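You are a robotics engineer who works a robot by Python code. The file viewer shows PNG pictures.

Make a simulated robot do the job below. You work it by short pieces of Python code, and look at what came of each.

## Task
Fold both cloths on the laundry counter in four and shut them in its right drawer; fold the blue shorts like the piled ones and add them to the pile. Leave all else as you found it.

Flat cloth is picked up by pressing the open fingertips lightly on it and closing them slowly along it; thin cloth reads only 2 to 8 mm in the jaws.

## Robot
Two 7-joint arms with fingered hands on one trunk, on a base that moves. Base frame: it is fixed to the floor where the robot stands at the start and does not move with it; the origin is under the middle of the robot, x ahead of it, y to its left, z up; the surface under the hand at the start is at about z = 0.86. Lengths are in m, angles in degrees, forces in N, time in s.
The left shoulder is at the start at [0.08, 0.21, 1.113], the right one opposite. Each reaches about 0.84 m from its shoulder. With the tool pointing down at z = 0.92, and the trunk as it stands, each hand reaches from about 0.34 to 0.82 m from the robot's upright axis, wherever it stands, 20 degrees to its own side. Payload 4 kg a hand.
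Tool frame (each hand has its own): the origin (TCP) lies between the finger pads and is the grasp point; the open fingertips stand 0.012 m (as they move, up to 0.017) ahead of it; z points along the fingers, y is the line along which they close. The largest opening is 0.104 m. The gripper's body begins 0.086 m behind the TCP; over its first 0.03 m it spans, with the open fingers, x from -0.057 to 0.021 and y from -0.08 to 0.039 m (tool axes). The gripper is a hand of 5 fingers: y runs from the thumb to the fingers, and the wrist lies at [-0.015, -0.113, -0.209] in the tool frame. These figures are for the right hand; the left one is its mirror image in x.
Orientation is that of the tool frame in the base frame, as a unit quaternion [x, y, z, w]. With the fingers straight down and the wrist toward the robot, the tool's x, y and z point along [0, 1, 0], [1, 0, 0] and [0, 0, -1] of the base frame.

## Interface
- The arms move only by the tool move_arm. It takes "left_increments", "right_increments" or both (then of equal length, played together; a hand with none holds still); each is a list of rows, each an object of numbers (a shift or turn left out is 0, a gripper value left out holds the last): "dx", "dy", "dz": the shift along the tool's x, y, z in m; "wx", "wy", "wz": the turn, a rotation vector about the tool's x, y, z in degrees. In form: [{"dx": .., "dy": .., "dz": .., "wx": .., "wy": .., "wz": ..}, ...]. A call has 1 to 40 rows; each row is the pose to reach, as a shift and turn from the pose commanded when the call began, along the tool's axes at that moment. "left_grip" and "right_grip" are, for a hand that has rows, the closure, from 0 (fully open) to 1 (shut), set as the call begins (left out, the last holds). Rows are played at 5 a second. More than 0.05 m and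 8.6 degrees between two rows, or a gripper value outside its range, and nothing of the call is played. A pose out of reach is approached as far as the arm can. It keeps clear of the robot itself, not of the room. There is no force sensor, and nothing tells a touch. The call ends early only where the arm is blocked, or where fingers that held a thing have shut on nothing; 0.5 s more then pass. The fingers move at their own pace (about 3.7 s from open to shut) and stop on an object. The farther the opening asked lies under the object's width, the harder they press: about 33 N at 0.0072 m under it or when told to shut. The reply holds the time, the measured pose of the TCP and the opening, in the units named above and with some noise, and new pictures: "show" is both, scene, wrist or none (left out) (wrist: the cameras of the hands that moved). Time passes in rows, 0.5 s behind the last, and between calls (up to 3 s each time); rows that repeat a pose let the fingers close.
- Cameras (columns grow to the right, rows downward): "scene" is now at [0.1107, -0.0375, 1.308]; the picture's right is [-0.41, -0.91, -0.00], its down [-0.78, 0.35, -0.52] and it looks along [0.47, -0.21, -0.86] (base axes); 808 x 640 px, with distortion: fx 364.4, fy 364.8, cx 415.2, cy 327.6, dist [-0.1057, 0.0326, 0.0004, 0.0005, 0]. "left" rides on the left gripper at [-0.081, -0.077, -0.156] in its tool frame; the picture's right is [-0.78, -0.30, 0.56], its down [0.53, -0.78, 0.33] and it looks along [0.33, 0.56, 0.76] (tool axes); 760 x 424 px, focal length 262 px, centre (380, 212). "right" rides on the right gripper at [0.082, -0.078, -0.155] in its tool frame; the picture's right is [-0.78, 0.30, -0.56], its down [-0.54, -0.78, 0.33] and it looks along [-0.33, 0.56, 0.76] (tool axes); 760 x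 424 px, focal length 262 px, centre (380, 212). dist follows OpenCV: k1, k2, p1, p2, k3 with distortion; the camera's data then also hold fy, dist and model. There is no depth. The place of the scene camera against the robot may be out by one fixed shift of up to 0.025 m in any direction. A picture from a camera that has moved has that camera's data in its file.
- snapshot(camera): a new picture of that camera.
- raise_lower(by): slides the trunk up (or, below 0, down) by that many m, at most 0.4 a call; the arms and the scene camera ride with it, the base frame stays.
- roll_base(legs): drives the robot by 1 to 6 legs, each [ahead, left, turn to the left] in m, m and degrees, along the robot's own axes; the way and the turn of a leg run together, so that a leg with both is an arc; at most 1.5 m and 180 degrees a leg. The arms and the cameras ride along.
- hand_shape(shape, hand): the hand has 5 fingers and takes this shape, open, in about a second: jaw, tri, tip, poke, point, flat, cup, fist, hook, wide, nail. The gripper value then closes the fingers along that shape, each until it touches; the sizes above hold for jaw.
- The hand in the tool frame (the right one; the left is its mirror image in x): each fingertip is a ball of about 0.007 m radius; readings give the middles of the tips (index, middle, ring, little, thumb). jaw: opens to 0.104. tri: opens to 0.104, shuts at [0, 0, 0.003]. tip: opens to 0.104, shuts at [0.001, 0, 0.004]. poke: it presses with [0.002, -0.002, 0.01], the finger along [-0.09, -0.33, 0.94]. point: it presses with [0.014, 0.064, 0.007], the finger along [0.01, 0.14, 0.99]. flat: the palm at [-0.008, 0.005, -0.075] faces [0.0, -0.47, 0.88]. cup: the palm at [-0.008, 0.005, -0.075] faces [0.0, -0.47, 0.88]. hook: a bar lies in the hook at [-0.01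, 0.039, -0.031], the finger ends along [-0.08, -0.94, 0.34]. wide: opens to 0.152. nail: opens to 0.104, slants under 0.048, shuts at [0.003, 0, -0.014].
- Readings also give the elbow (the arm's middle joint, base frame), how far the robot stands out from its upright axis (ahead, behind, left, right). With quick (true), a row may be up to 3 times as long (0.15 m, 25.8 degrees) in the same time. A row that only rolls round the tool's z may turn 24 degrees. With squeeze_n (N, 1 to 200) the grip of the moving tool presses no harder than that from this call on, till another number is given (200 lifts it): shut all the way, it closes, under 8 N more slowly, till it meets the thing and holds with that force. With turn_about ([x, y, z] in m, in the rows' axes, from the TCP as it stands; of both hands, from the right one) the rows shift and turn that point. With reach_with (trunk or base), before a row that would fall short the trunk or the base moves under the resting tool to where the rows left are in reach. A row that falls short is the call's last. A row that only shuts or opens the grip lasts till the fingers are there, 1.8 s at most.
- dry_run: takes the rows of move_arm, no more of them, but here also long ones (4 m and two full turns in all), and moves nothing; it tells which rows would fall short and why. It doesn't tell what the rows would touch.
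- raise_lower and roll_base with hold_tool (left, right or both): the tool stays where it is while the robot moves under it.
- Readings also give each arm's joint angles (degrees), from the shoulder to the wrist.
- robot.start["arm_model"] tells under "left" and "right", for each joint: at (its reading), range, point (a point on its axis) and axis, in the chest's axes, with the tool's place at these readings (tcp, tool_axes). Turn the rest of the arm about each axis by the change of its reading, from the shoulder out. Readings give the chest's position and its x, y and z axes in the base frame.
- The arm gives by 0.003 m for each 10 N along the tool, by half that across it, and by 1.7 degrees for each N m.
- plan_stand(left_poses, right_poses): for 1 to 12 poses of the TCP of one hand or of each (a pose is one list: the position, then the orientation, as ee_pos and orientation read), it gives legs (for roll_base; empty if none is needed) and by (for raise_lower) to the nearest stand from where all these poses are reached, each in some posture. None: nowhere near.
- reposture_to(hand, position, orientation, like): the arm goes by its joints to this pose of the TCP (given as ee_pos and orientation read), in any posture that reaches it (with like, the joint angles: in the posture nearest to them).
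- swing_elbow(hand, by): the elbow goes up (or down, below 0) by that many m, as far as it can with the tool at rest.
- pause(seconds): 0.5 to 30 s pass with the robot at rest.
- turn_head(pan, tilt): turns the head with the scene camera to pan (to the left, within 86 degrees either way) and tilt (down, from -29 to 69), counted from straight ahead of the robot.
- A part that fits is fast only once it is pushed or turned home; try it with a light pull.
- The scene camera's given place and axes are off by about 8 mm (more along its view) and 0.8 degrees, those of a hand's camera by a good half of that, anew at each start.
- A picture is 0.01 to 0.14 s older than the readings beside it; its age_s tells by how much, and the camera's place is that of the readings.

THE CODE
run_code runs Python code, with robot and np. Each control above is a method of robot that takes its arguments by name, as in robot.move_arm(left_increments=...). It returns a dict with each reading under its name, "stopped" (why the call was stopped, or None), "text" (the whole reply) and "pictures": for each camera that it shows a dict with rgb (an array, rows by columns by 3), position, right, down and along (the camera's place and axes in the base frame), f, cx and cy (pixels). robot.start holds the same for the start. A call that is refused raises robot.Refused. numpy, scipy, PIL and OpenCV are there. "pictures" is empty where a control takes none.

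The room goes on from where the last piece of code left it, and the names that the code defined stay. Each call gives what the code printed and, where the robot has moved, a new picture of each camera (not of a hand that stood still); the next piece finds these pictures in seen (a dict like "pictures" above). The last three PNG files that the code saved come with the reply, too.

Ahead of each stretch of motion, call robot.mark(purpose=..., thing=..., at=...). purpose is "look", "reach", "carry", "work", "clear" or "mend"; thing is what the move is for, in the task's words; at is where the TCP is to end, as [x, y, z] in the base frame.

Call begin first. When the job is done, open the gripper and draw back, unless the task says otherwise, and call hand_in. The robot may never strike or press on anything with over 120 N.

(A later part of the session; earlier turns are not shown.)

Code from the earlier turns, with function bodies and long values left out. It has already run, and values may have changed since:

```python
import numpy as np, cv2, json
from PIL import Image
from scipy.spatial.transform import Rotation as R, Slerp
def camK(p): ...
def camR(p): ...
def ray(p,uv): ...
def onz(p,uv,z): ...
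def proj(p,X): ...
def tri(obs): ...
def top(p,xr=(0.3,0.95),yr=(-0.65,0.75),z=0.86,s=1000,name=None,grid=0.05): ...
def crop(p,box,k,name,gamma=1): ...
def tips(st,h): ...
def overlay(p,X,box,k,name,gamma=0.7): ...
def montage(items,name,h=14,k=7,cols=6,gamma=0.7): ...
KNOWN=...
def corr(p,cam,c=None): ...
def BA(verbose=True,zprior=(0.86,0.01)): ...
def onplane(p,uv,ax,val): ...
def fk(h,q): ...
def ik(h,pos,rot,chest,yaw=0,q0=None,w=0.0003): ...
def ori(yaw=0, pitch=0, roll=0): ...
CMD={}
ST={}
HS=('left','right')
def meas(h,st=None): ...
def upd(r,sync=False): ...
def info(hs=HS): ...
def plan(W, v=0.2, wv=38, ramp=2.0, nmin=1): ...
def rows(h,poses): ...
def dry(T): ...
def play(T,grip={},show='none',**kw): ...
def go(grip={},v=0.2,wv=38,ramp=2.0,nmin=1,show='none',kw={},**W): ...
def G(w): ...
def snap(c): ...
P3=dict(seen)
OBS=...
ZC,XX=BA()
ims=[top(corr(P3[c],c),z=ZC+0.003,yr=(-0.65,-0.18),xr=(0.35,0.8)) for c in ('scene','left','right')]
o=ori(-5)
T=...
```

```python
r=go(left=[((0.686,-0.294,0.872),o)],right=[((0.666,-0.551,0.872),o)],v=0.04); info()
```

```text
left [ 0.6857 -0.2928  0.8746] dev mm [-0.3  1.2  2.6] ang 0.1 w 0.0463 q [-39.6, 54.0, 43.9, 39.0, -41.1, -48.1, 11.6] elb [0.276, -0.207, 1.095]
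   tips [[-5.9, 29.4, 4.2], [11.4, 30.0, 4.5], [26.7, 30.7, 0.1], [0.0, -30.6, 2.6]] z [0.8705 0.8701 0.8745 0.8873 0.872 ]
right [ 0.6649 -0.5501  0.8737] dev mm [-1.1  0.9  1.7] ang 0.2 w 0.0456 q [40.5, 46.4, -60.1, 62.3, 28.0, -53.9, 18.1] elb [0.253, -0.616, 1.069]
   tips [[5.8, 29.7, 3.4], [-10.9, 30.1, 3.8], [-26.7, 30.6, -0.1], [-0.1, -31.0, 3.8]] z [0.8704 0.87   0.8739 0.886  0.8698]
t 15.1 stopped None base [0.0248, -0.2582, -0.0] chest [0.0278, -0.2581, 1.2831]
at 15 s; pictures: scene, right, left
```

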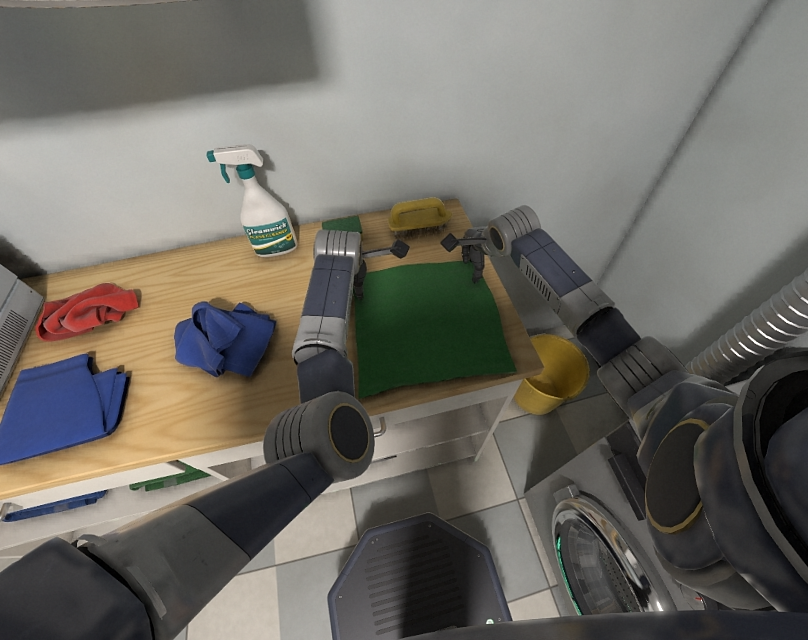

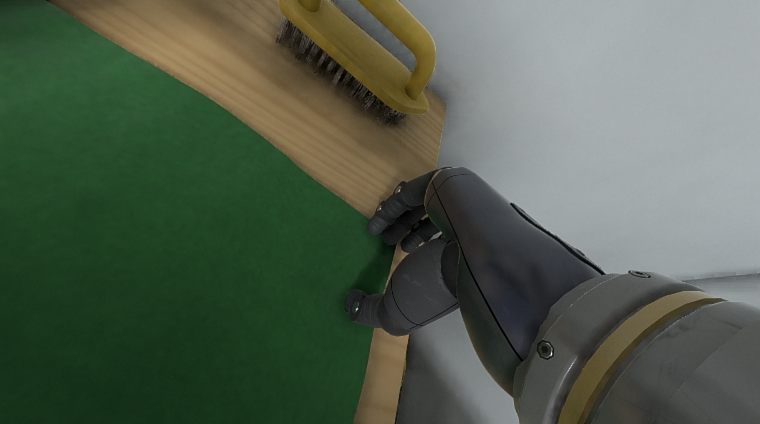

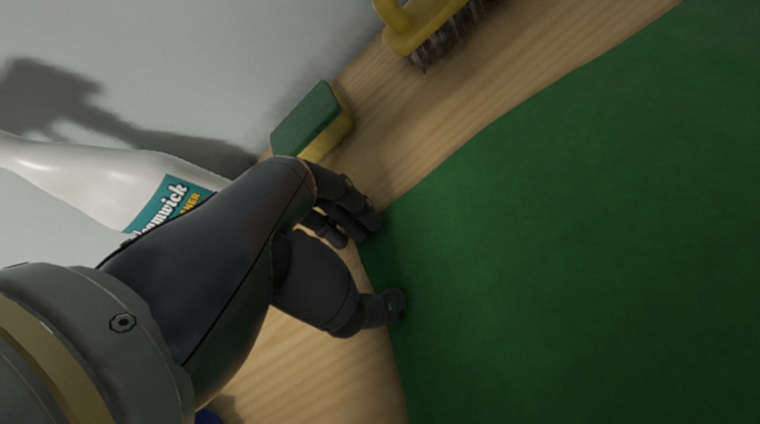

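```python
r=go(left=[((0.686,-0.294,0.869),o)],right=[((0.666,-0.551,0.8695),o)],v=0.04,ramp=0.5); info()
```

```text
left [ 0.6862 -0.2928  0.8742] dev mm [0.2 1.2 5.2] ang 0.4 w 0.0455 q [-39.4, 54.1, 43.7, 38.5, -41.3, -47.6, 11.9] elb [0.277, -0.206, 1.096]
   tips [[-6.1, 28.0, 4.5], [11.4, 30.0, 4.5], [26.7, 30.7, 0.1], [0.0, -30.6, 2.6]] z [0.8699 0.8699 0.8743 0.8871 0.8714]
right [ 0.6653 -0.5503  0.8732] dev mm [-0.7  0.7  3.7] ang 0.3 w 0.0459 q [40.3, 46.5, -60.0, 61.7, 28.0, -53.6, 17.9] elb [0.254, -0.616, 1.069]
   tips [[5.8, 29.7, 3.4], [-10.9, 30.1, 3.8], [-26.7, 30.6, -0.1], [-0.1, -31.0, 3.8]] z [0.87   0.8696 0.8735 0.8856 0.8692]
t 15.8 stopped None base [0.0248, -0.2582, -0.0] chest [0.0265, -0.2578, 1.2832]
at 16 s; pictures: scene
```

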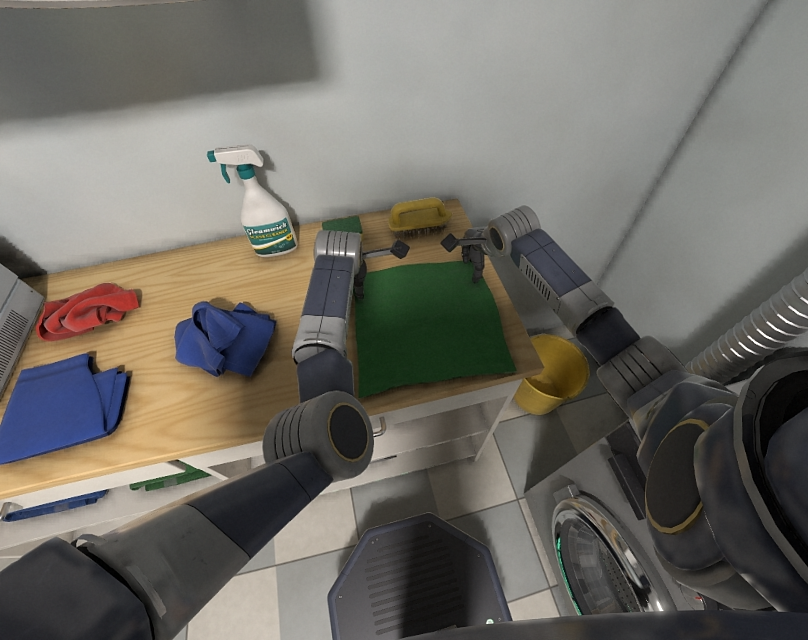

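```python
robot.mark(purpose='work',thing='green cloth',at=[0.666,-0.551,0.872])
T={'left':[(np.array((0.686,-0.294,0.8698)),ori(-5,1.3))]*9,'right':[(np.array((0.666,-0.551,0.870)),o)]*9}
r=play(T,grip={'left':1,'right':1}); info()
def hands(name='h.png',box=(280,150,480,350),k=3.5,g=0.55):
    ims=[np.array(Image.fromarray((255*(snap(c)['rgb']/255.)**g).astype(np.uint8)).crop(box).resize((int((box[2]-box[0])*k),int((box[3]-box[1])*k)),Image.LANCZOS)) for c in HS]
    Image.fromarray(np.hstack(ims)).save(name)
hands()
```

```text
left [ 0.6858 -0.2931  0.8747] dev mm [-0.2  0.9  4.9] ang 0.3 w 0.0 q [-40.2, 53.2, 43.5, 39.9, -41.4, -47.1, 12.2] elb [0.272, -0.206, 1.092]
   tips [[-5.9, 0.8, 3.6], [11.0, 2.1, 3.8], [26.9, 0.1, 1.1], [0.4, -15.9, 3.8]] z [0.8711 0.871  0.8737 0.8865 0.8705]
right [ 0.6657 -0.5503  0.8738] dev mm [-0.3  0.7  3.8] ang 0.3 w 0.0 q [40.3, 46.6, -59.9, 61.8, 28.2, -53.7, 17.9] elb [0.254, -0.616, 1.07]
   tips [[5.6, 5.4, 3.8], [-11.0, 4.1, 4.0], [-27.6, 0.4, 1.1], [0.1, -12.6, 4.2]] z [0.87   0.8698 0.8727 0.886  0.8695]
t 18.1 stopped None base [0.0249, -0.2582, -0.0] chest [0.0269, -0.2577, 1.283]
at 18 s; pictures: scene, right, left, h.png
```

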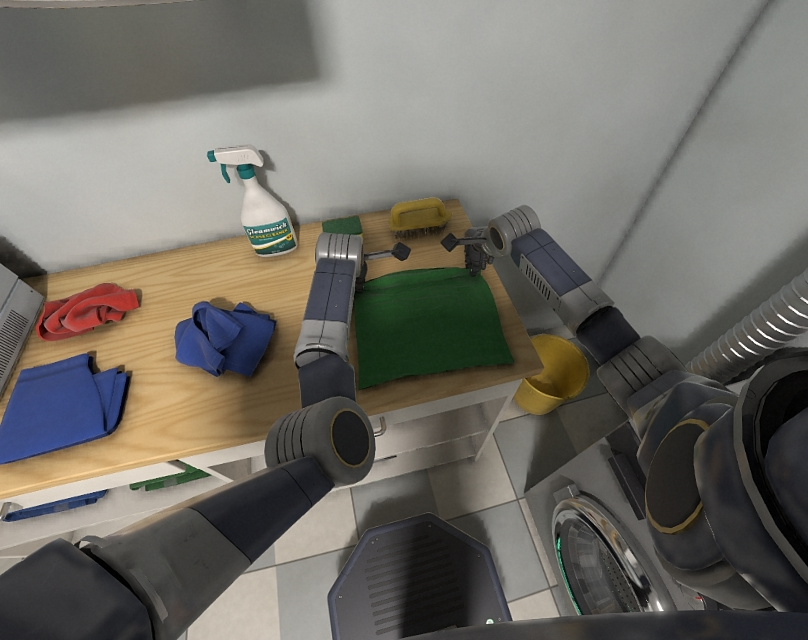

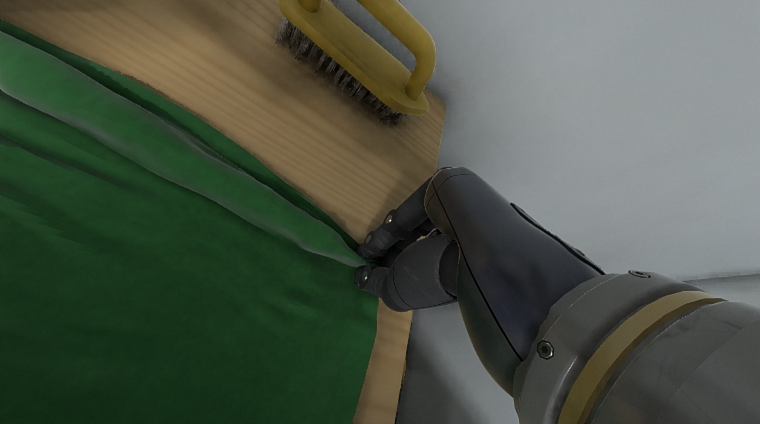

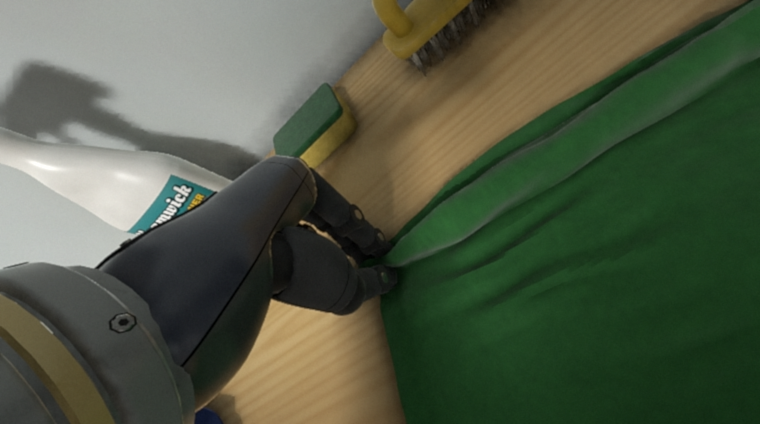

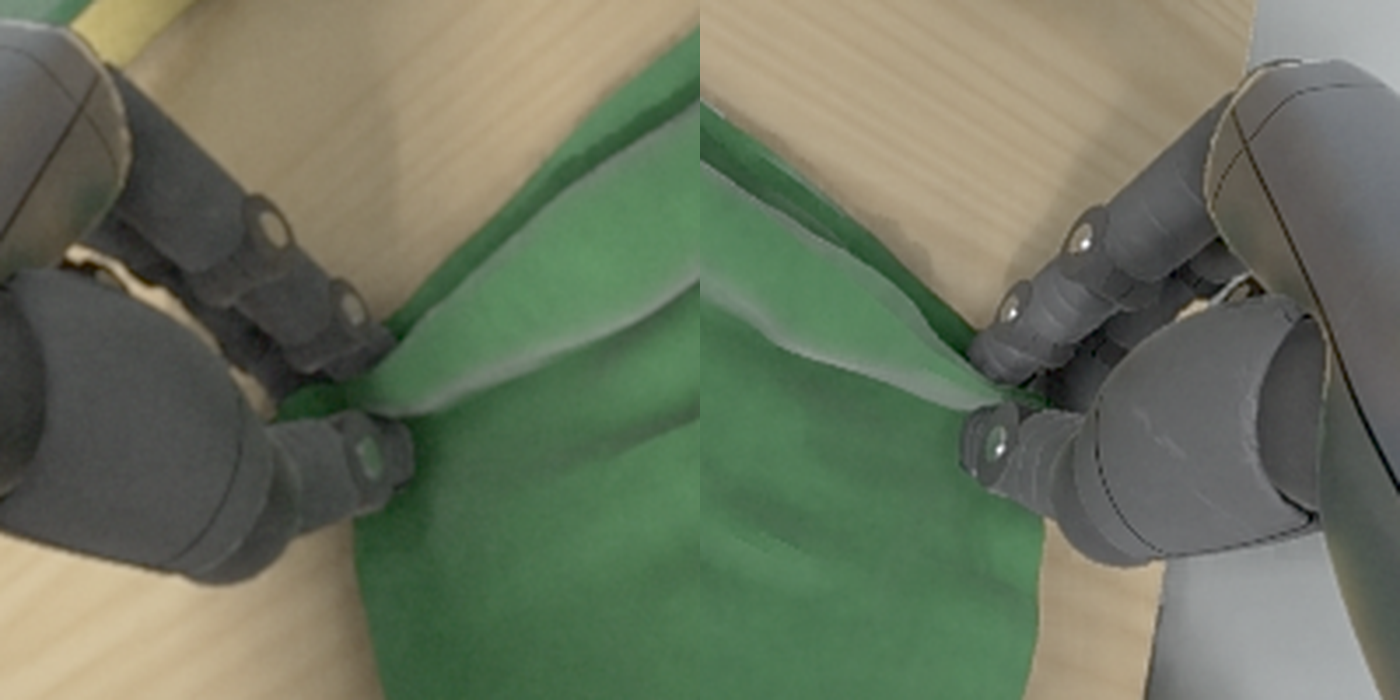

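```python
def tv(name='a.png',xr=(0.35,0.8),yr=(-0.65,-0.18),z=0.864,s=2000,cams=('scene',),g=0.65):
    ims=[top(snap(c),z=z,yr=yr,xr=xr,s=s) for c in cams]
    Image.fromarray((255*(np.hstack(ims)/255)**g).astype(np.uint8)).save(name)
tv()
```

```text
at 18 s; pictures: a.png
```

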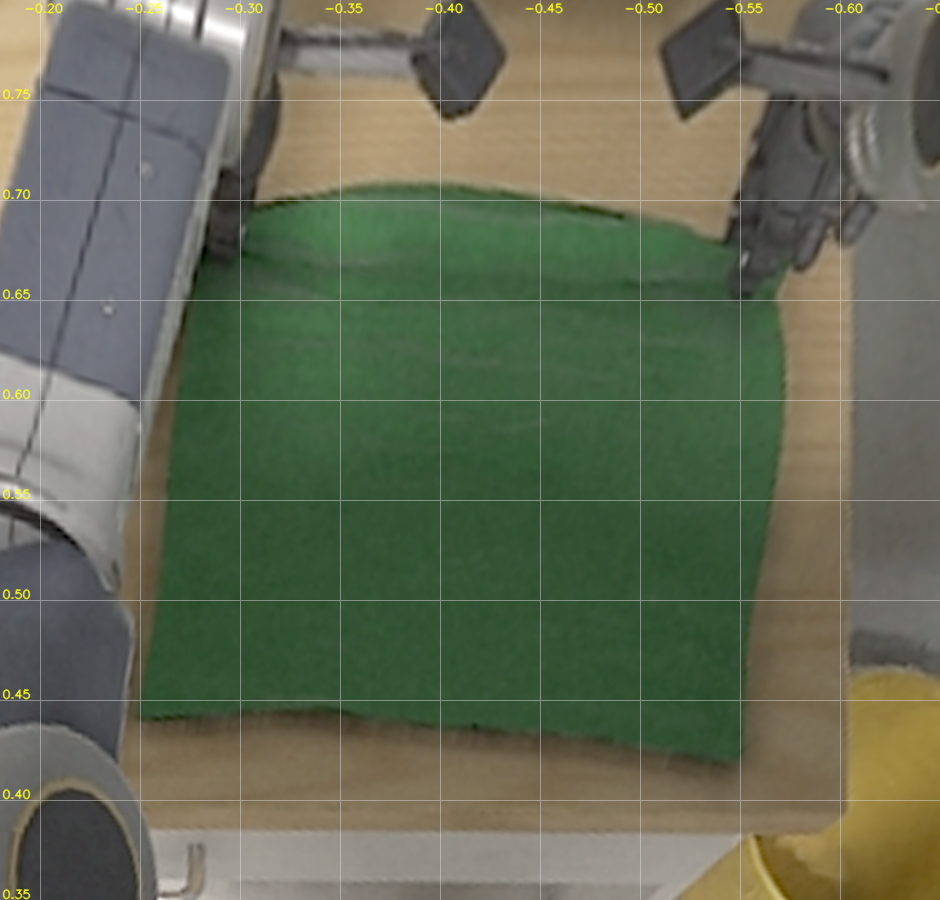

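```python
def arc(p0,p1,h,o0,o1,n=6,e=1.0):
    p0=np.array(p0,float);p1=np.array(p1,float);S=Slerp([0,1],R.concatenate([o0,o1]));out=[]
    for a in np.linspace(0,np.pi,n+1)[1:]:
        u=(1-np.cos(a))/2*e+(1-e)*a/np.pi
        p=p0+(p1-p0)*u; p[2]+=h*np.sin(a); out.append((p,S(float(np.clip(u,0,1)))))
    return out
robot.mark(purpose='work',thing='green cloth',at=[0.484,-0.534,0.884])
T=plan({'left':arc(CMD['left'][0],(0.503,-0.276,0.884),0.078,CMD['left'][1],ori(-5,18),e=0.6),'right':arc(CMD['right'][0],(0.484,-0.534,0.884),0.078,o,ori(-5,18),e=0.6)},v=0.10)
d=dry(T)
if 'every row is in reach' in d['text']:
    r=play(T); info(); hands(); tv()
```

```text
15 rows; dry: every row is in reach
left fingertips at the last pose, as now bent (base frame): [[0.505, -0.281, 0.882], [0.507, -0.265, 0.882], [0.505, -0.248, 0.884], [0.504, -0.232, 0.897], [0.491, -0.274, 0.877]]
right fingertips at the last pose, as now bent (base frame): [[0.489, -0.528, 0.881], [0.487, -0.545, 0.882], [0.481, -0.56, 0.884], [0.477, -0.576, 0.897], [0.474, -0.532, 0.878]]
left [ 0.5021 -0.2752  0.8848] dev mm [-0.9  0.8  0.8] ang 0.2 w 0.0 q [-86.5, 7.8, 50.2, 93.9, -37.6, -52.5, 39.5] elb [0.091, -0.075, 0.984]
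   tips [[-6.8, 4.9, 3.0], [9.8, 2.2, 4.0], [26.9, 0.1, 1.1], [-1.0, -10.5, 3.4]] z [0.8835 0.8816 0.8837 0.8964 0.8783]
right [ 0.4829 -0.5331  0.8851] dev mm [-1.1  0.9  1.1] ang 0.2 w 0.0 q [84.4, -21.7, -49.9, 108.8, 19.0, -50.0, -45.1] elb [0.077, -0.345, 1.009]
   tips [[7.4, 5.1, 5.4], [-10.4, 2.7, 3.5], [-27.6, 0.4, 1.1], [1.4, -9.0, 3.9]] z [0.8815 0.8826 0.8842 0.8974 0.8786]
t 22.5 stopped None base [0.0248, -0.2582, -0.0] chest [0.0263, -0.2569, 1.2829]
at 23 s; pictures: scene, right, left, h.png, a.png
```

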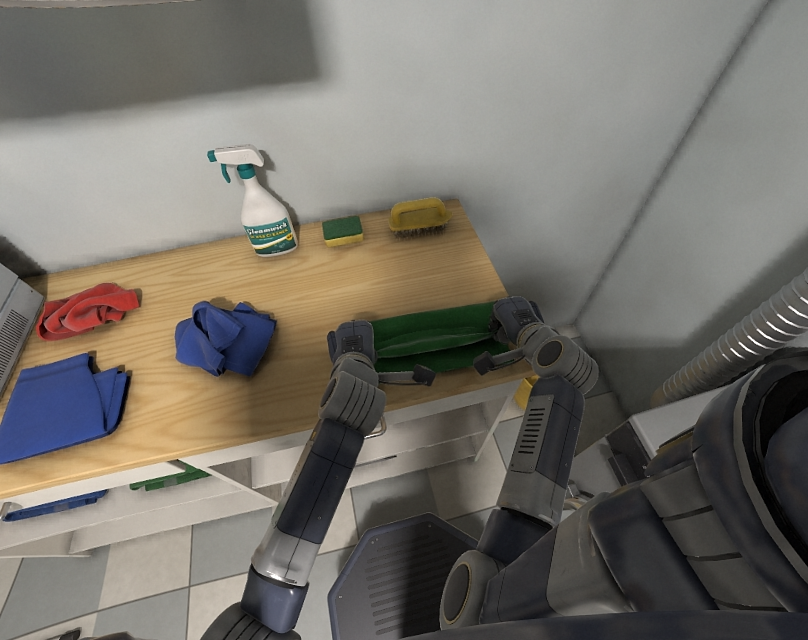

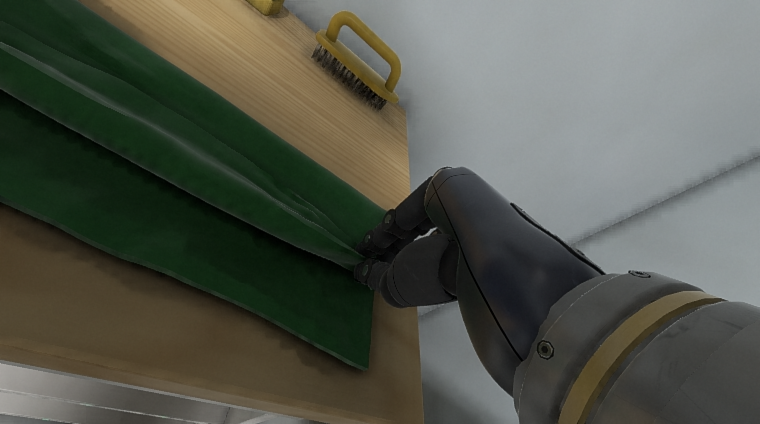

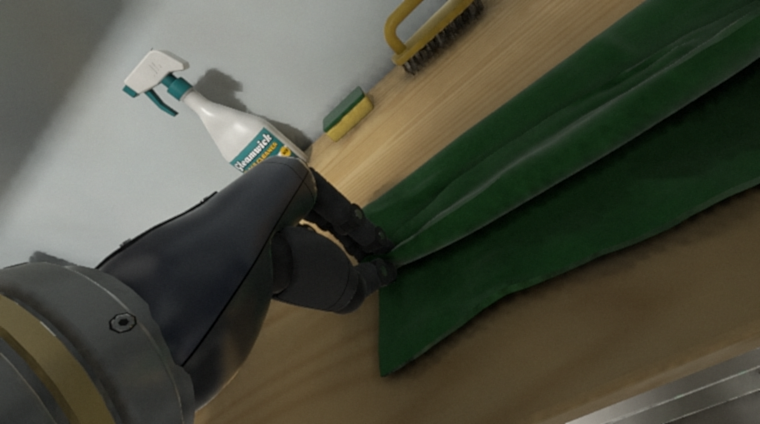

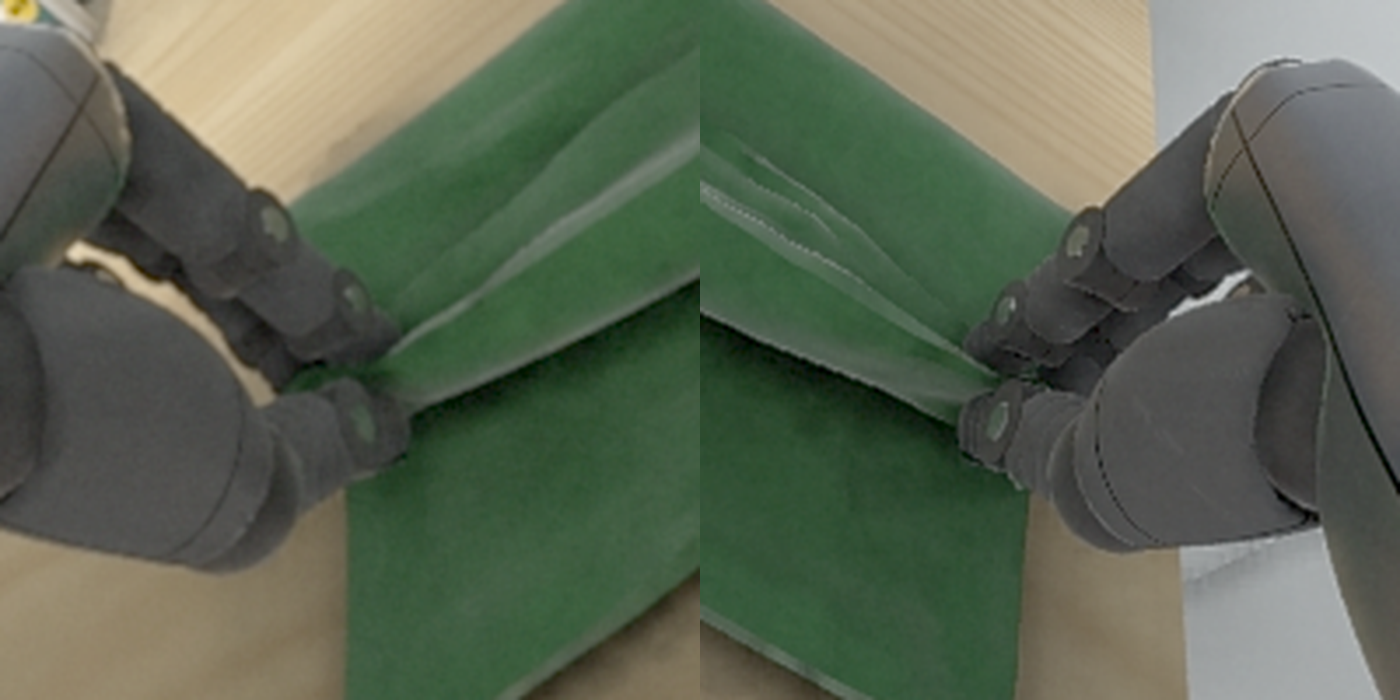

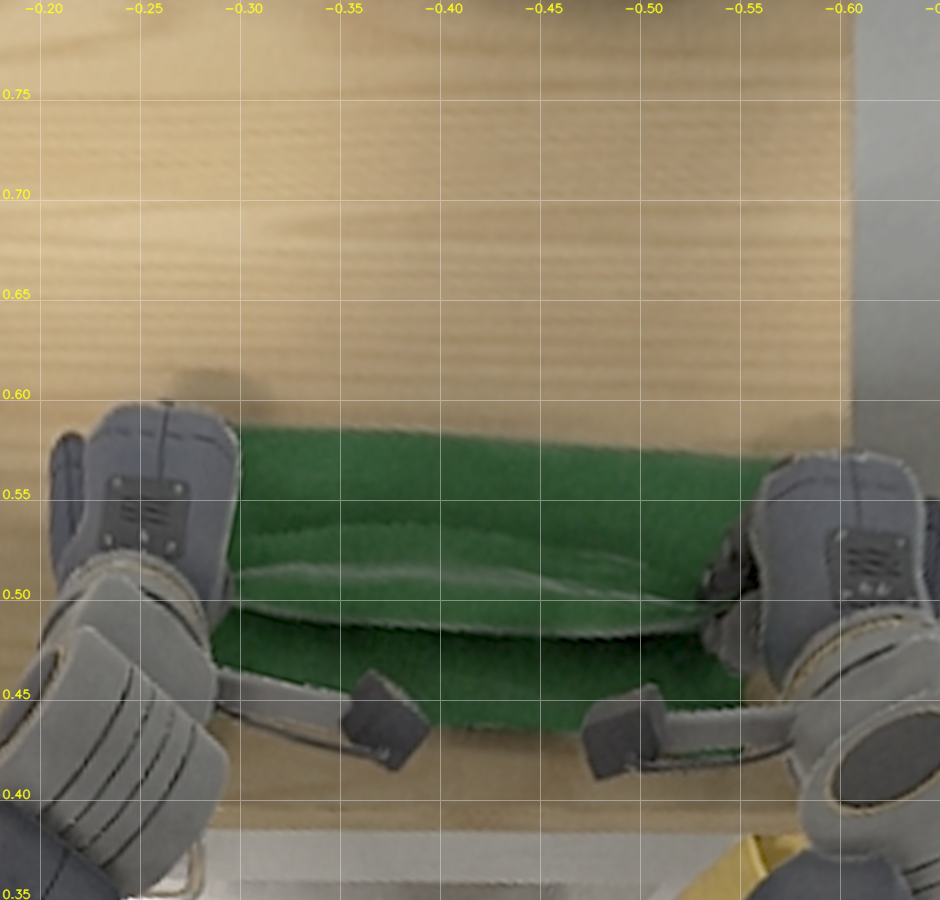

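```python
robot.mark(purpose='clear',thing='green cloth',at=[0.474,-0.533,0.886])
r=go(left=[((0.493,-0.275,0.885),ori(-5,4))],right=[((0.474,-0.533,0.885),ori(-5,4))],grip={'left':G(0.05),'right':G(0.05)},nmin=8); info(); hands(); tv()
```

```text
left [ 0.4924 -0.2739  0.8857] dev mm [-0.6  1.1  0.7] ang 0.3 w 0.051 q [-79.2, 17.7, 51.3, 93.5, -29.0, -65.6, 22.0] elb [0.104, -0.127, 0.993]
   tips [[-5.7, 32.1, 3.1], [10.8, 33.2, 4.8], [27.6, 32.4, -0.3], [0.4, -33.5, 3.3]] z [0.885  0.8834 0.8884 0.9    0.8799]
right [ 0.4735 -0.5327  0.886 ] dev mm [-0.5  0.3  1. ] ang 0.3 w 0.0501 q [87.9, -6.8, -67.0, 108.9, 6.0, -67.2, -18.5] elb [0.084, -0.424, 0.986]
   tips [[5.8, 32.7, 4.8], [-10.5, 31.8, 4.2], [-27.0, 31.2, 0.7], [-0.6, -33.3, 3.3]] z [0.8833 0.8839 0.8873 0.8997 0.8805]
t 24.5 stopped None base [0.0248, -0.2582, -0.0] chest [0.0265, -0.2571, 1.2825]
at 24 s; pictures: scene, right, left, h.png, a.png
```

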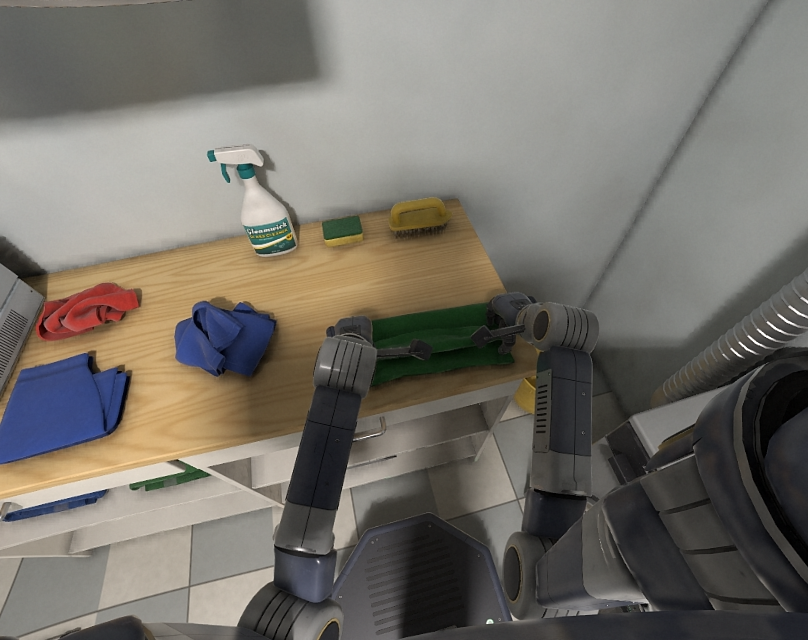

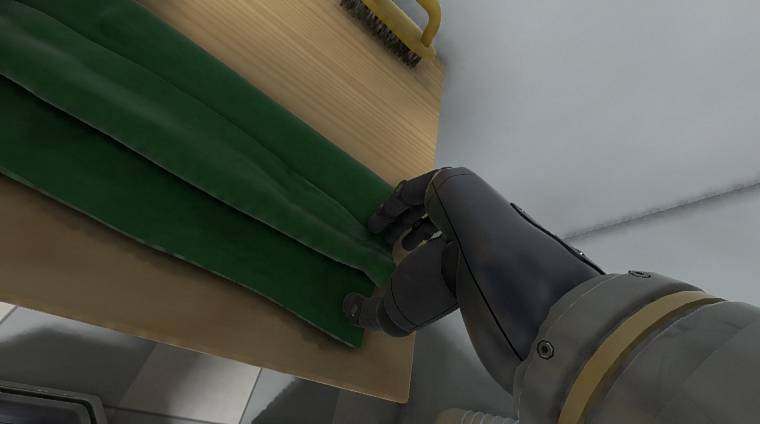

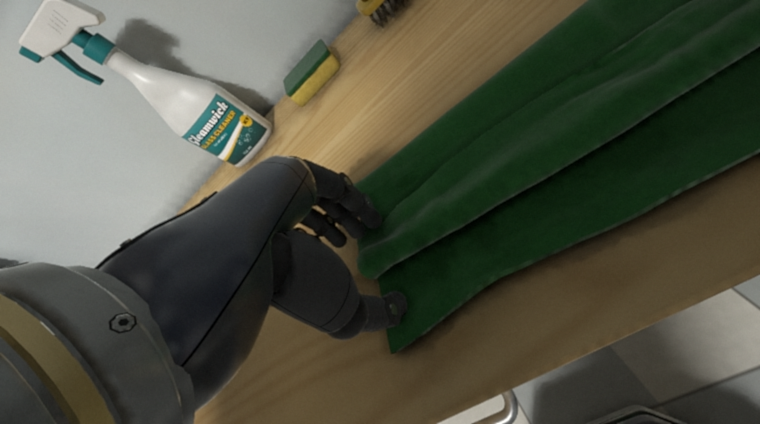

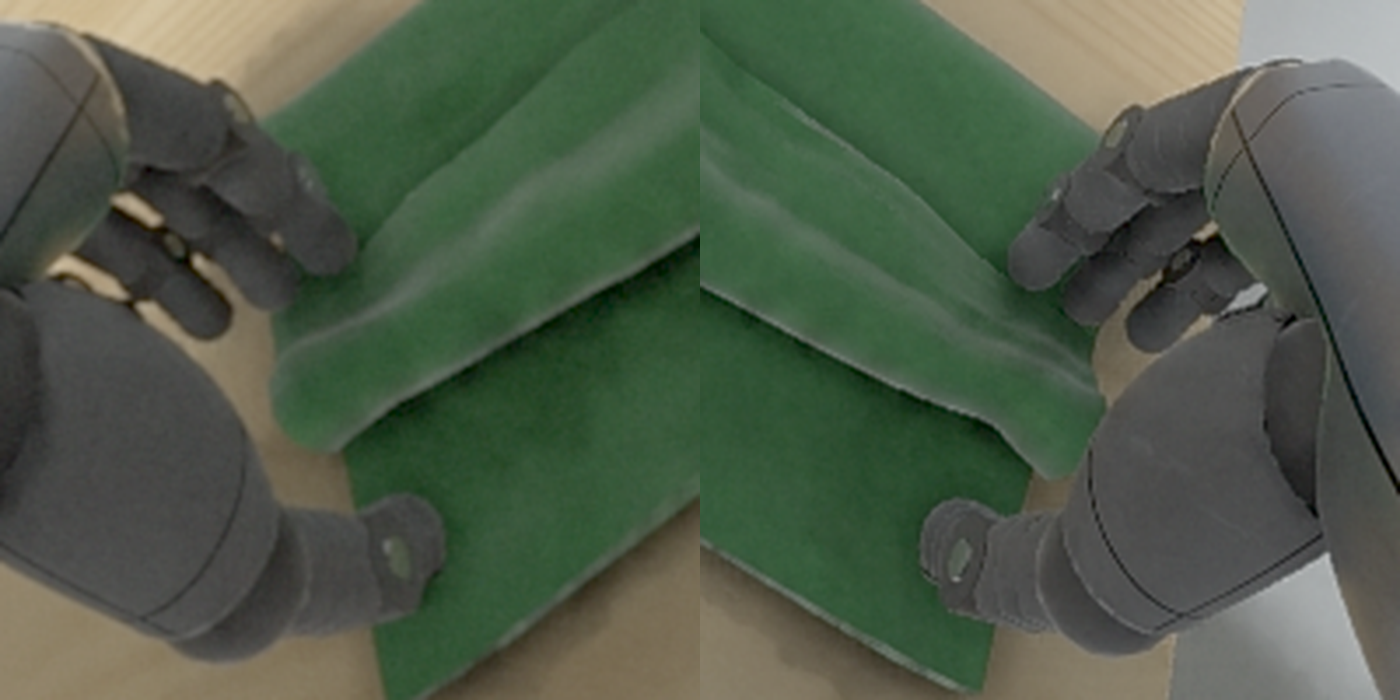

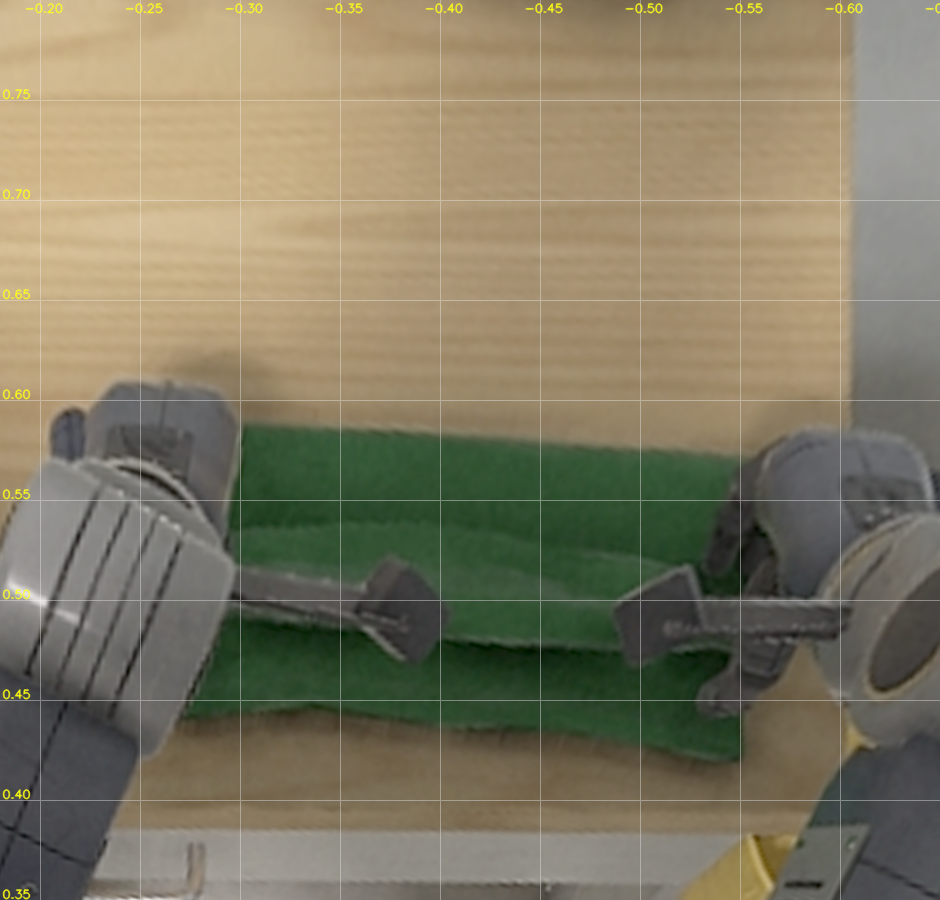

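```python
robot.mark(purpose='work',thing='green cloth',at=[0.39,-0.525,0.885])
o5=ori(-5,-5)
T=plan({'left':[((0.490,-0.277,0.8805),o5),((0.45,-0.273,0.8795),o5),((0.405,-0.269,0.880),o5)],'right':[((0.471,-0.531,0.8805),o5),((0.431,-0.527,0.8795),o5),((0.386,-0.523,0.880),o5)]},v=0.06)
d=dry(T)
if 'every row is in reach' in d['text']:
    r=play(T); info(); hands(); tv()
```

```text
11 rows; dry: every row is in reach
left fingertips at the last pose, as now bent (base frame): [[0.435, -0.277, 0.874], [0.438, -0.26, 0.874], [0.44, -0.243, 0.878], [0.444, -0.229, 0.89], [0.371, -0.265, 0.88]]
right fingertips at the last pose, as now bent (base frame): [[0.417, -0.519, 0.874], [0.415, -0.536, 0.874], [0.414, -0.553, 0.878], [0.416, -0.567, 0.89], [0.352, -0.519, 0.881]]
left [ 0.4049 -0.2676  0.8813] dev mm [-0.1  1.4  1.3] ang 0.4 w 0.0503 q [-91.1, 8.3, 51.5, 103.7, -24.0, -81.3, 31.0] elb [0.088, -0.077, 0.984]
   tips [[-5.8, 31.0, 4.0], [11.0, 32.2, 3.0], [27.6, 32.4, -0.3], [0.4, -33.5, 3.3]] z [0.8747 0.8757 0.8791 0.8903 0.8808]
right [ 0.3852 -0.5223  0.8811] dev mm [-0.8  0.7  1.1] ang 0.3 w 0.0496 q [83.3, -23.7, -49.2, 119.7, 0.7, -76.8, -35.9] elb [0.074, -0.336, 1.014]
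   tips [[5.8, 32.7, 4.8], [-10.5, 31.8, 4.2], [-27.0, 31.2, 0.7], [-0.6, -33.3, 3.3]] z [0.8736 0.8742 0.8776 0.8895 0.8806]
t 27.1 stopped None base [0.0248, -0.2582, -0.0] chest [0.0261, -0.2568, 1.2829]
at 28 s; pictures: scene, right, left, h.png, a.png
```

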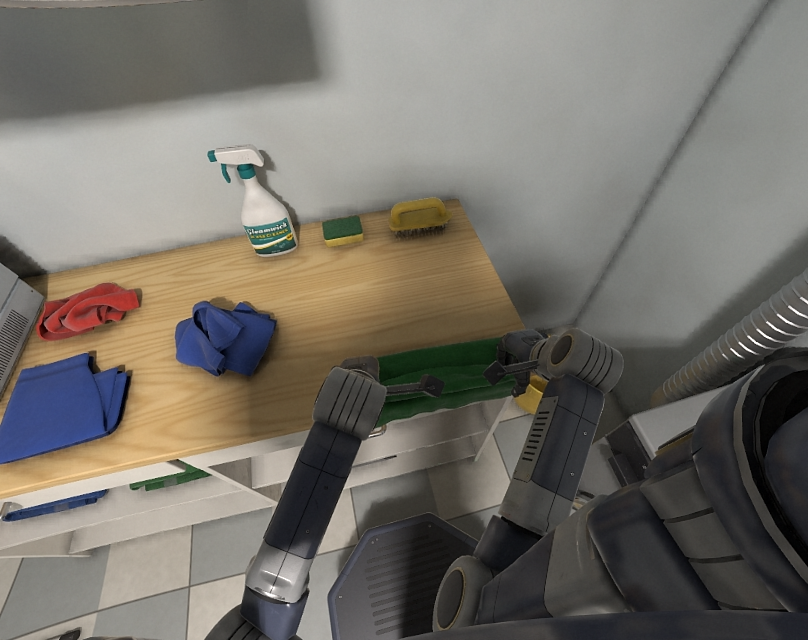

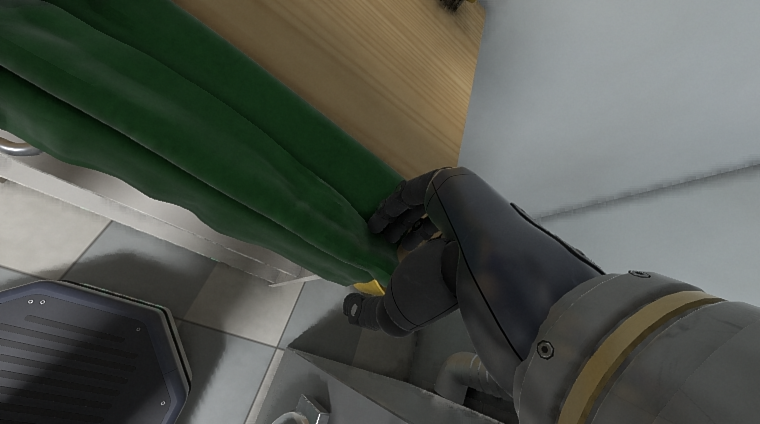

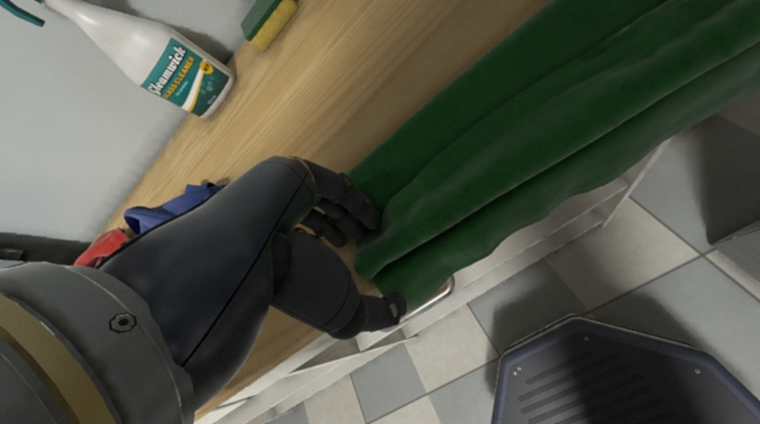

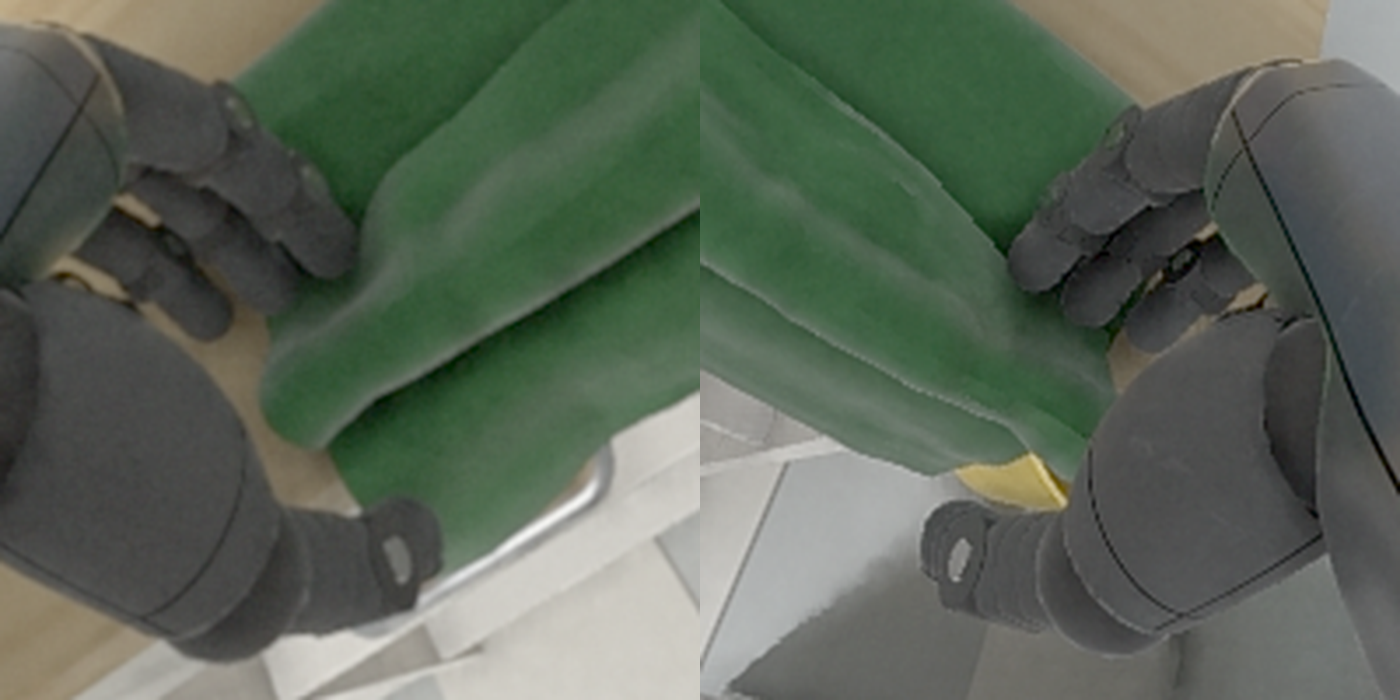

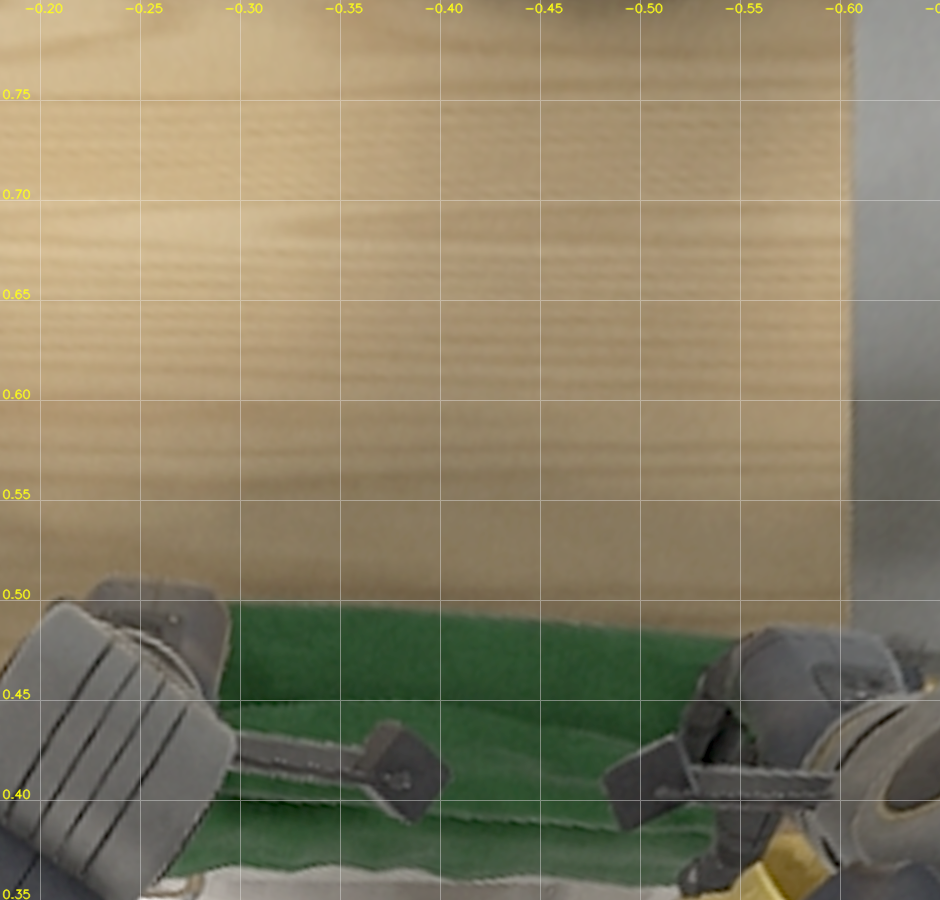

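```python
robot.mark(purpose='mend',thing='green cloth',at=[0.51,-0.535,0.895])
T=plan({'left':[((0.43,-0.271,0.8795),o5),((0.455,-0.2735,0.8795),o5),((0.468,-0.275,0.905),o5),((0.53,-0.281,0.902),o)],'right':[((0.411,-0.525,0.8795),o5),((0.436,-0.5275,0.8795),o5),((0.449,-0.529,0.905),o5),((0.512,-0.535,0.902),o)]},v=[0.07,0.07,0.1,0.12])
r=play(T); info(); tv(cams=('scene',)); tv('b.png',xr=(0.38,0.62),yr=(-0.6,-0.2),s=1800,cams=('left','right'),z=0.868,g=0.5)
```

```text
left [ 0.5294 -0.2809  0.9029] dev mm [-0.6  0.1  0.9] ang 0.3 w 0.0508 q [-67.6, 29.6, 48.1, 86.0, -30.1, -69.4, 12.4] elb [0.143, -0.178, 1.015]
   tips [[-6.5, 31.9, 4.2], [10.9, 32.8, 4.1], [27.6, 32.4, -0.3], [0.4, -33.5, 3.3]] z [0.8986 0.8987 0.9031 0.9145 0.8997]
right [ 0.5117 -0.5348  0.903 ] dev mm [-0.3  0.2  1. ] ang 0.1 w 0.0503 q [70.2, 19.7, -68.1, 102.5, 14.2, -72.4, 8.2] elb [0.119, -0.561, 0.998]
   tips [[5.8, 32.7, 4.8], [-10.5, 31.8, 4.2], [-27.0, 31.2, 0.7], [-0.6, -33.3, 3.3]] z [0.8982 0.8987 0.9022 0.9144 0.8997]
t 30.0 stopped None base [0.0248, -0.2582, -0.0] chest [0.0268, -0.2578, 1.2826]
at 30 s; pictures: scene, right, left, a.png, b.png
```

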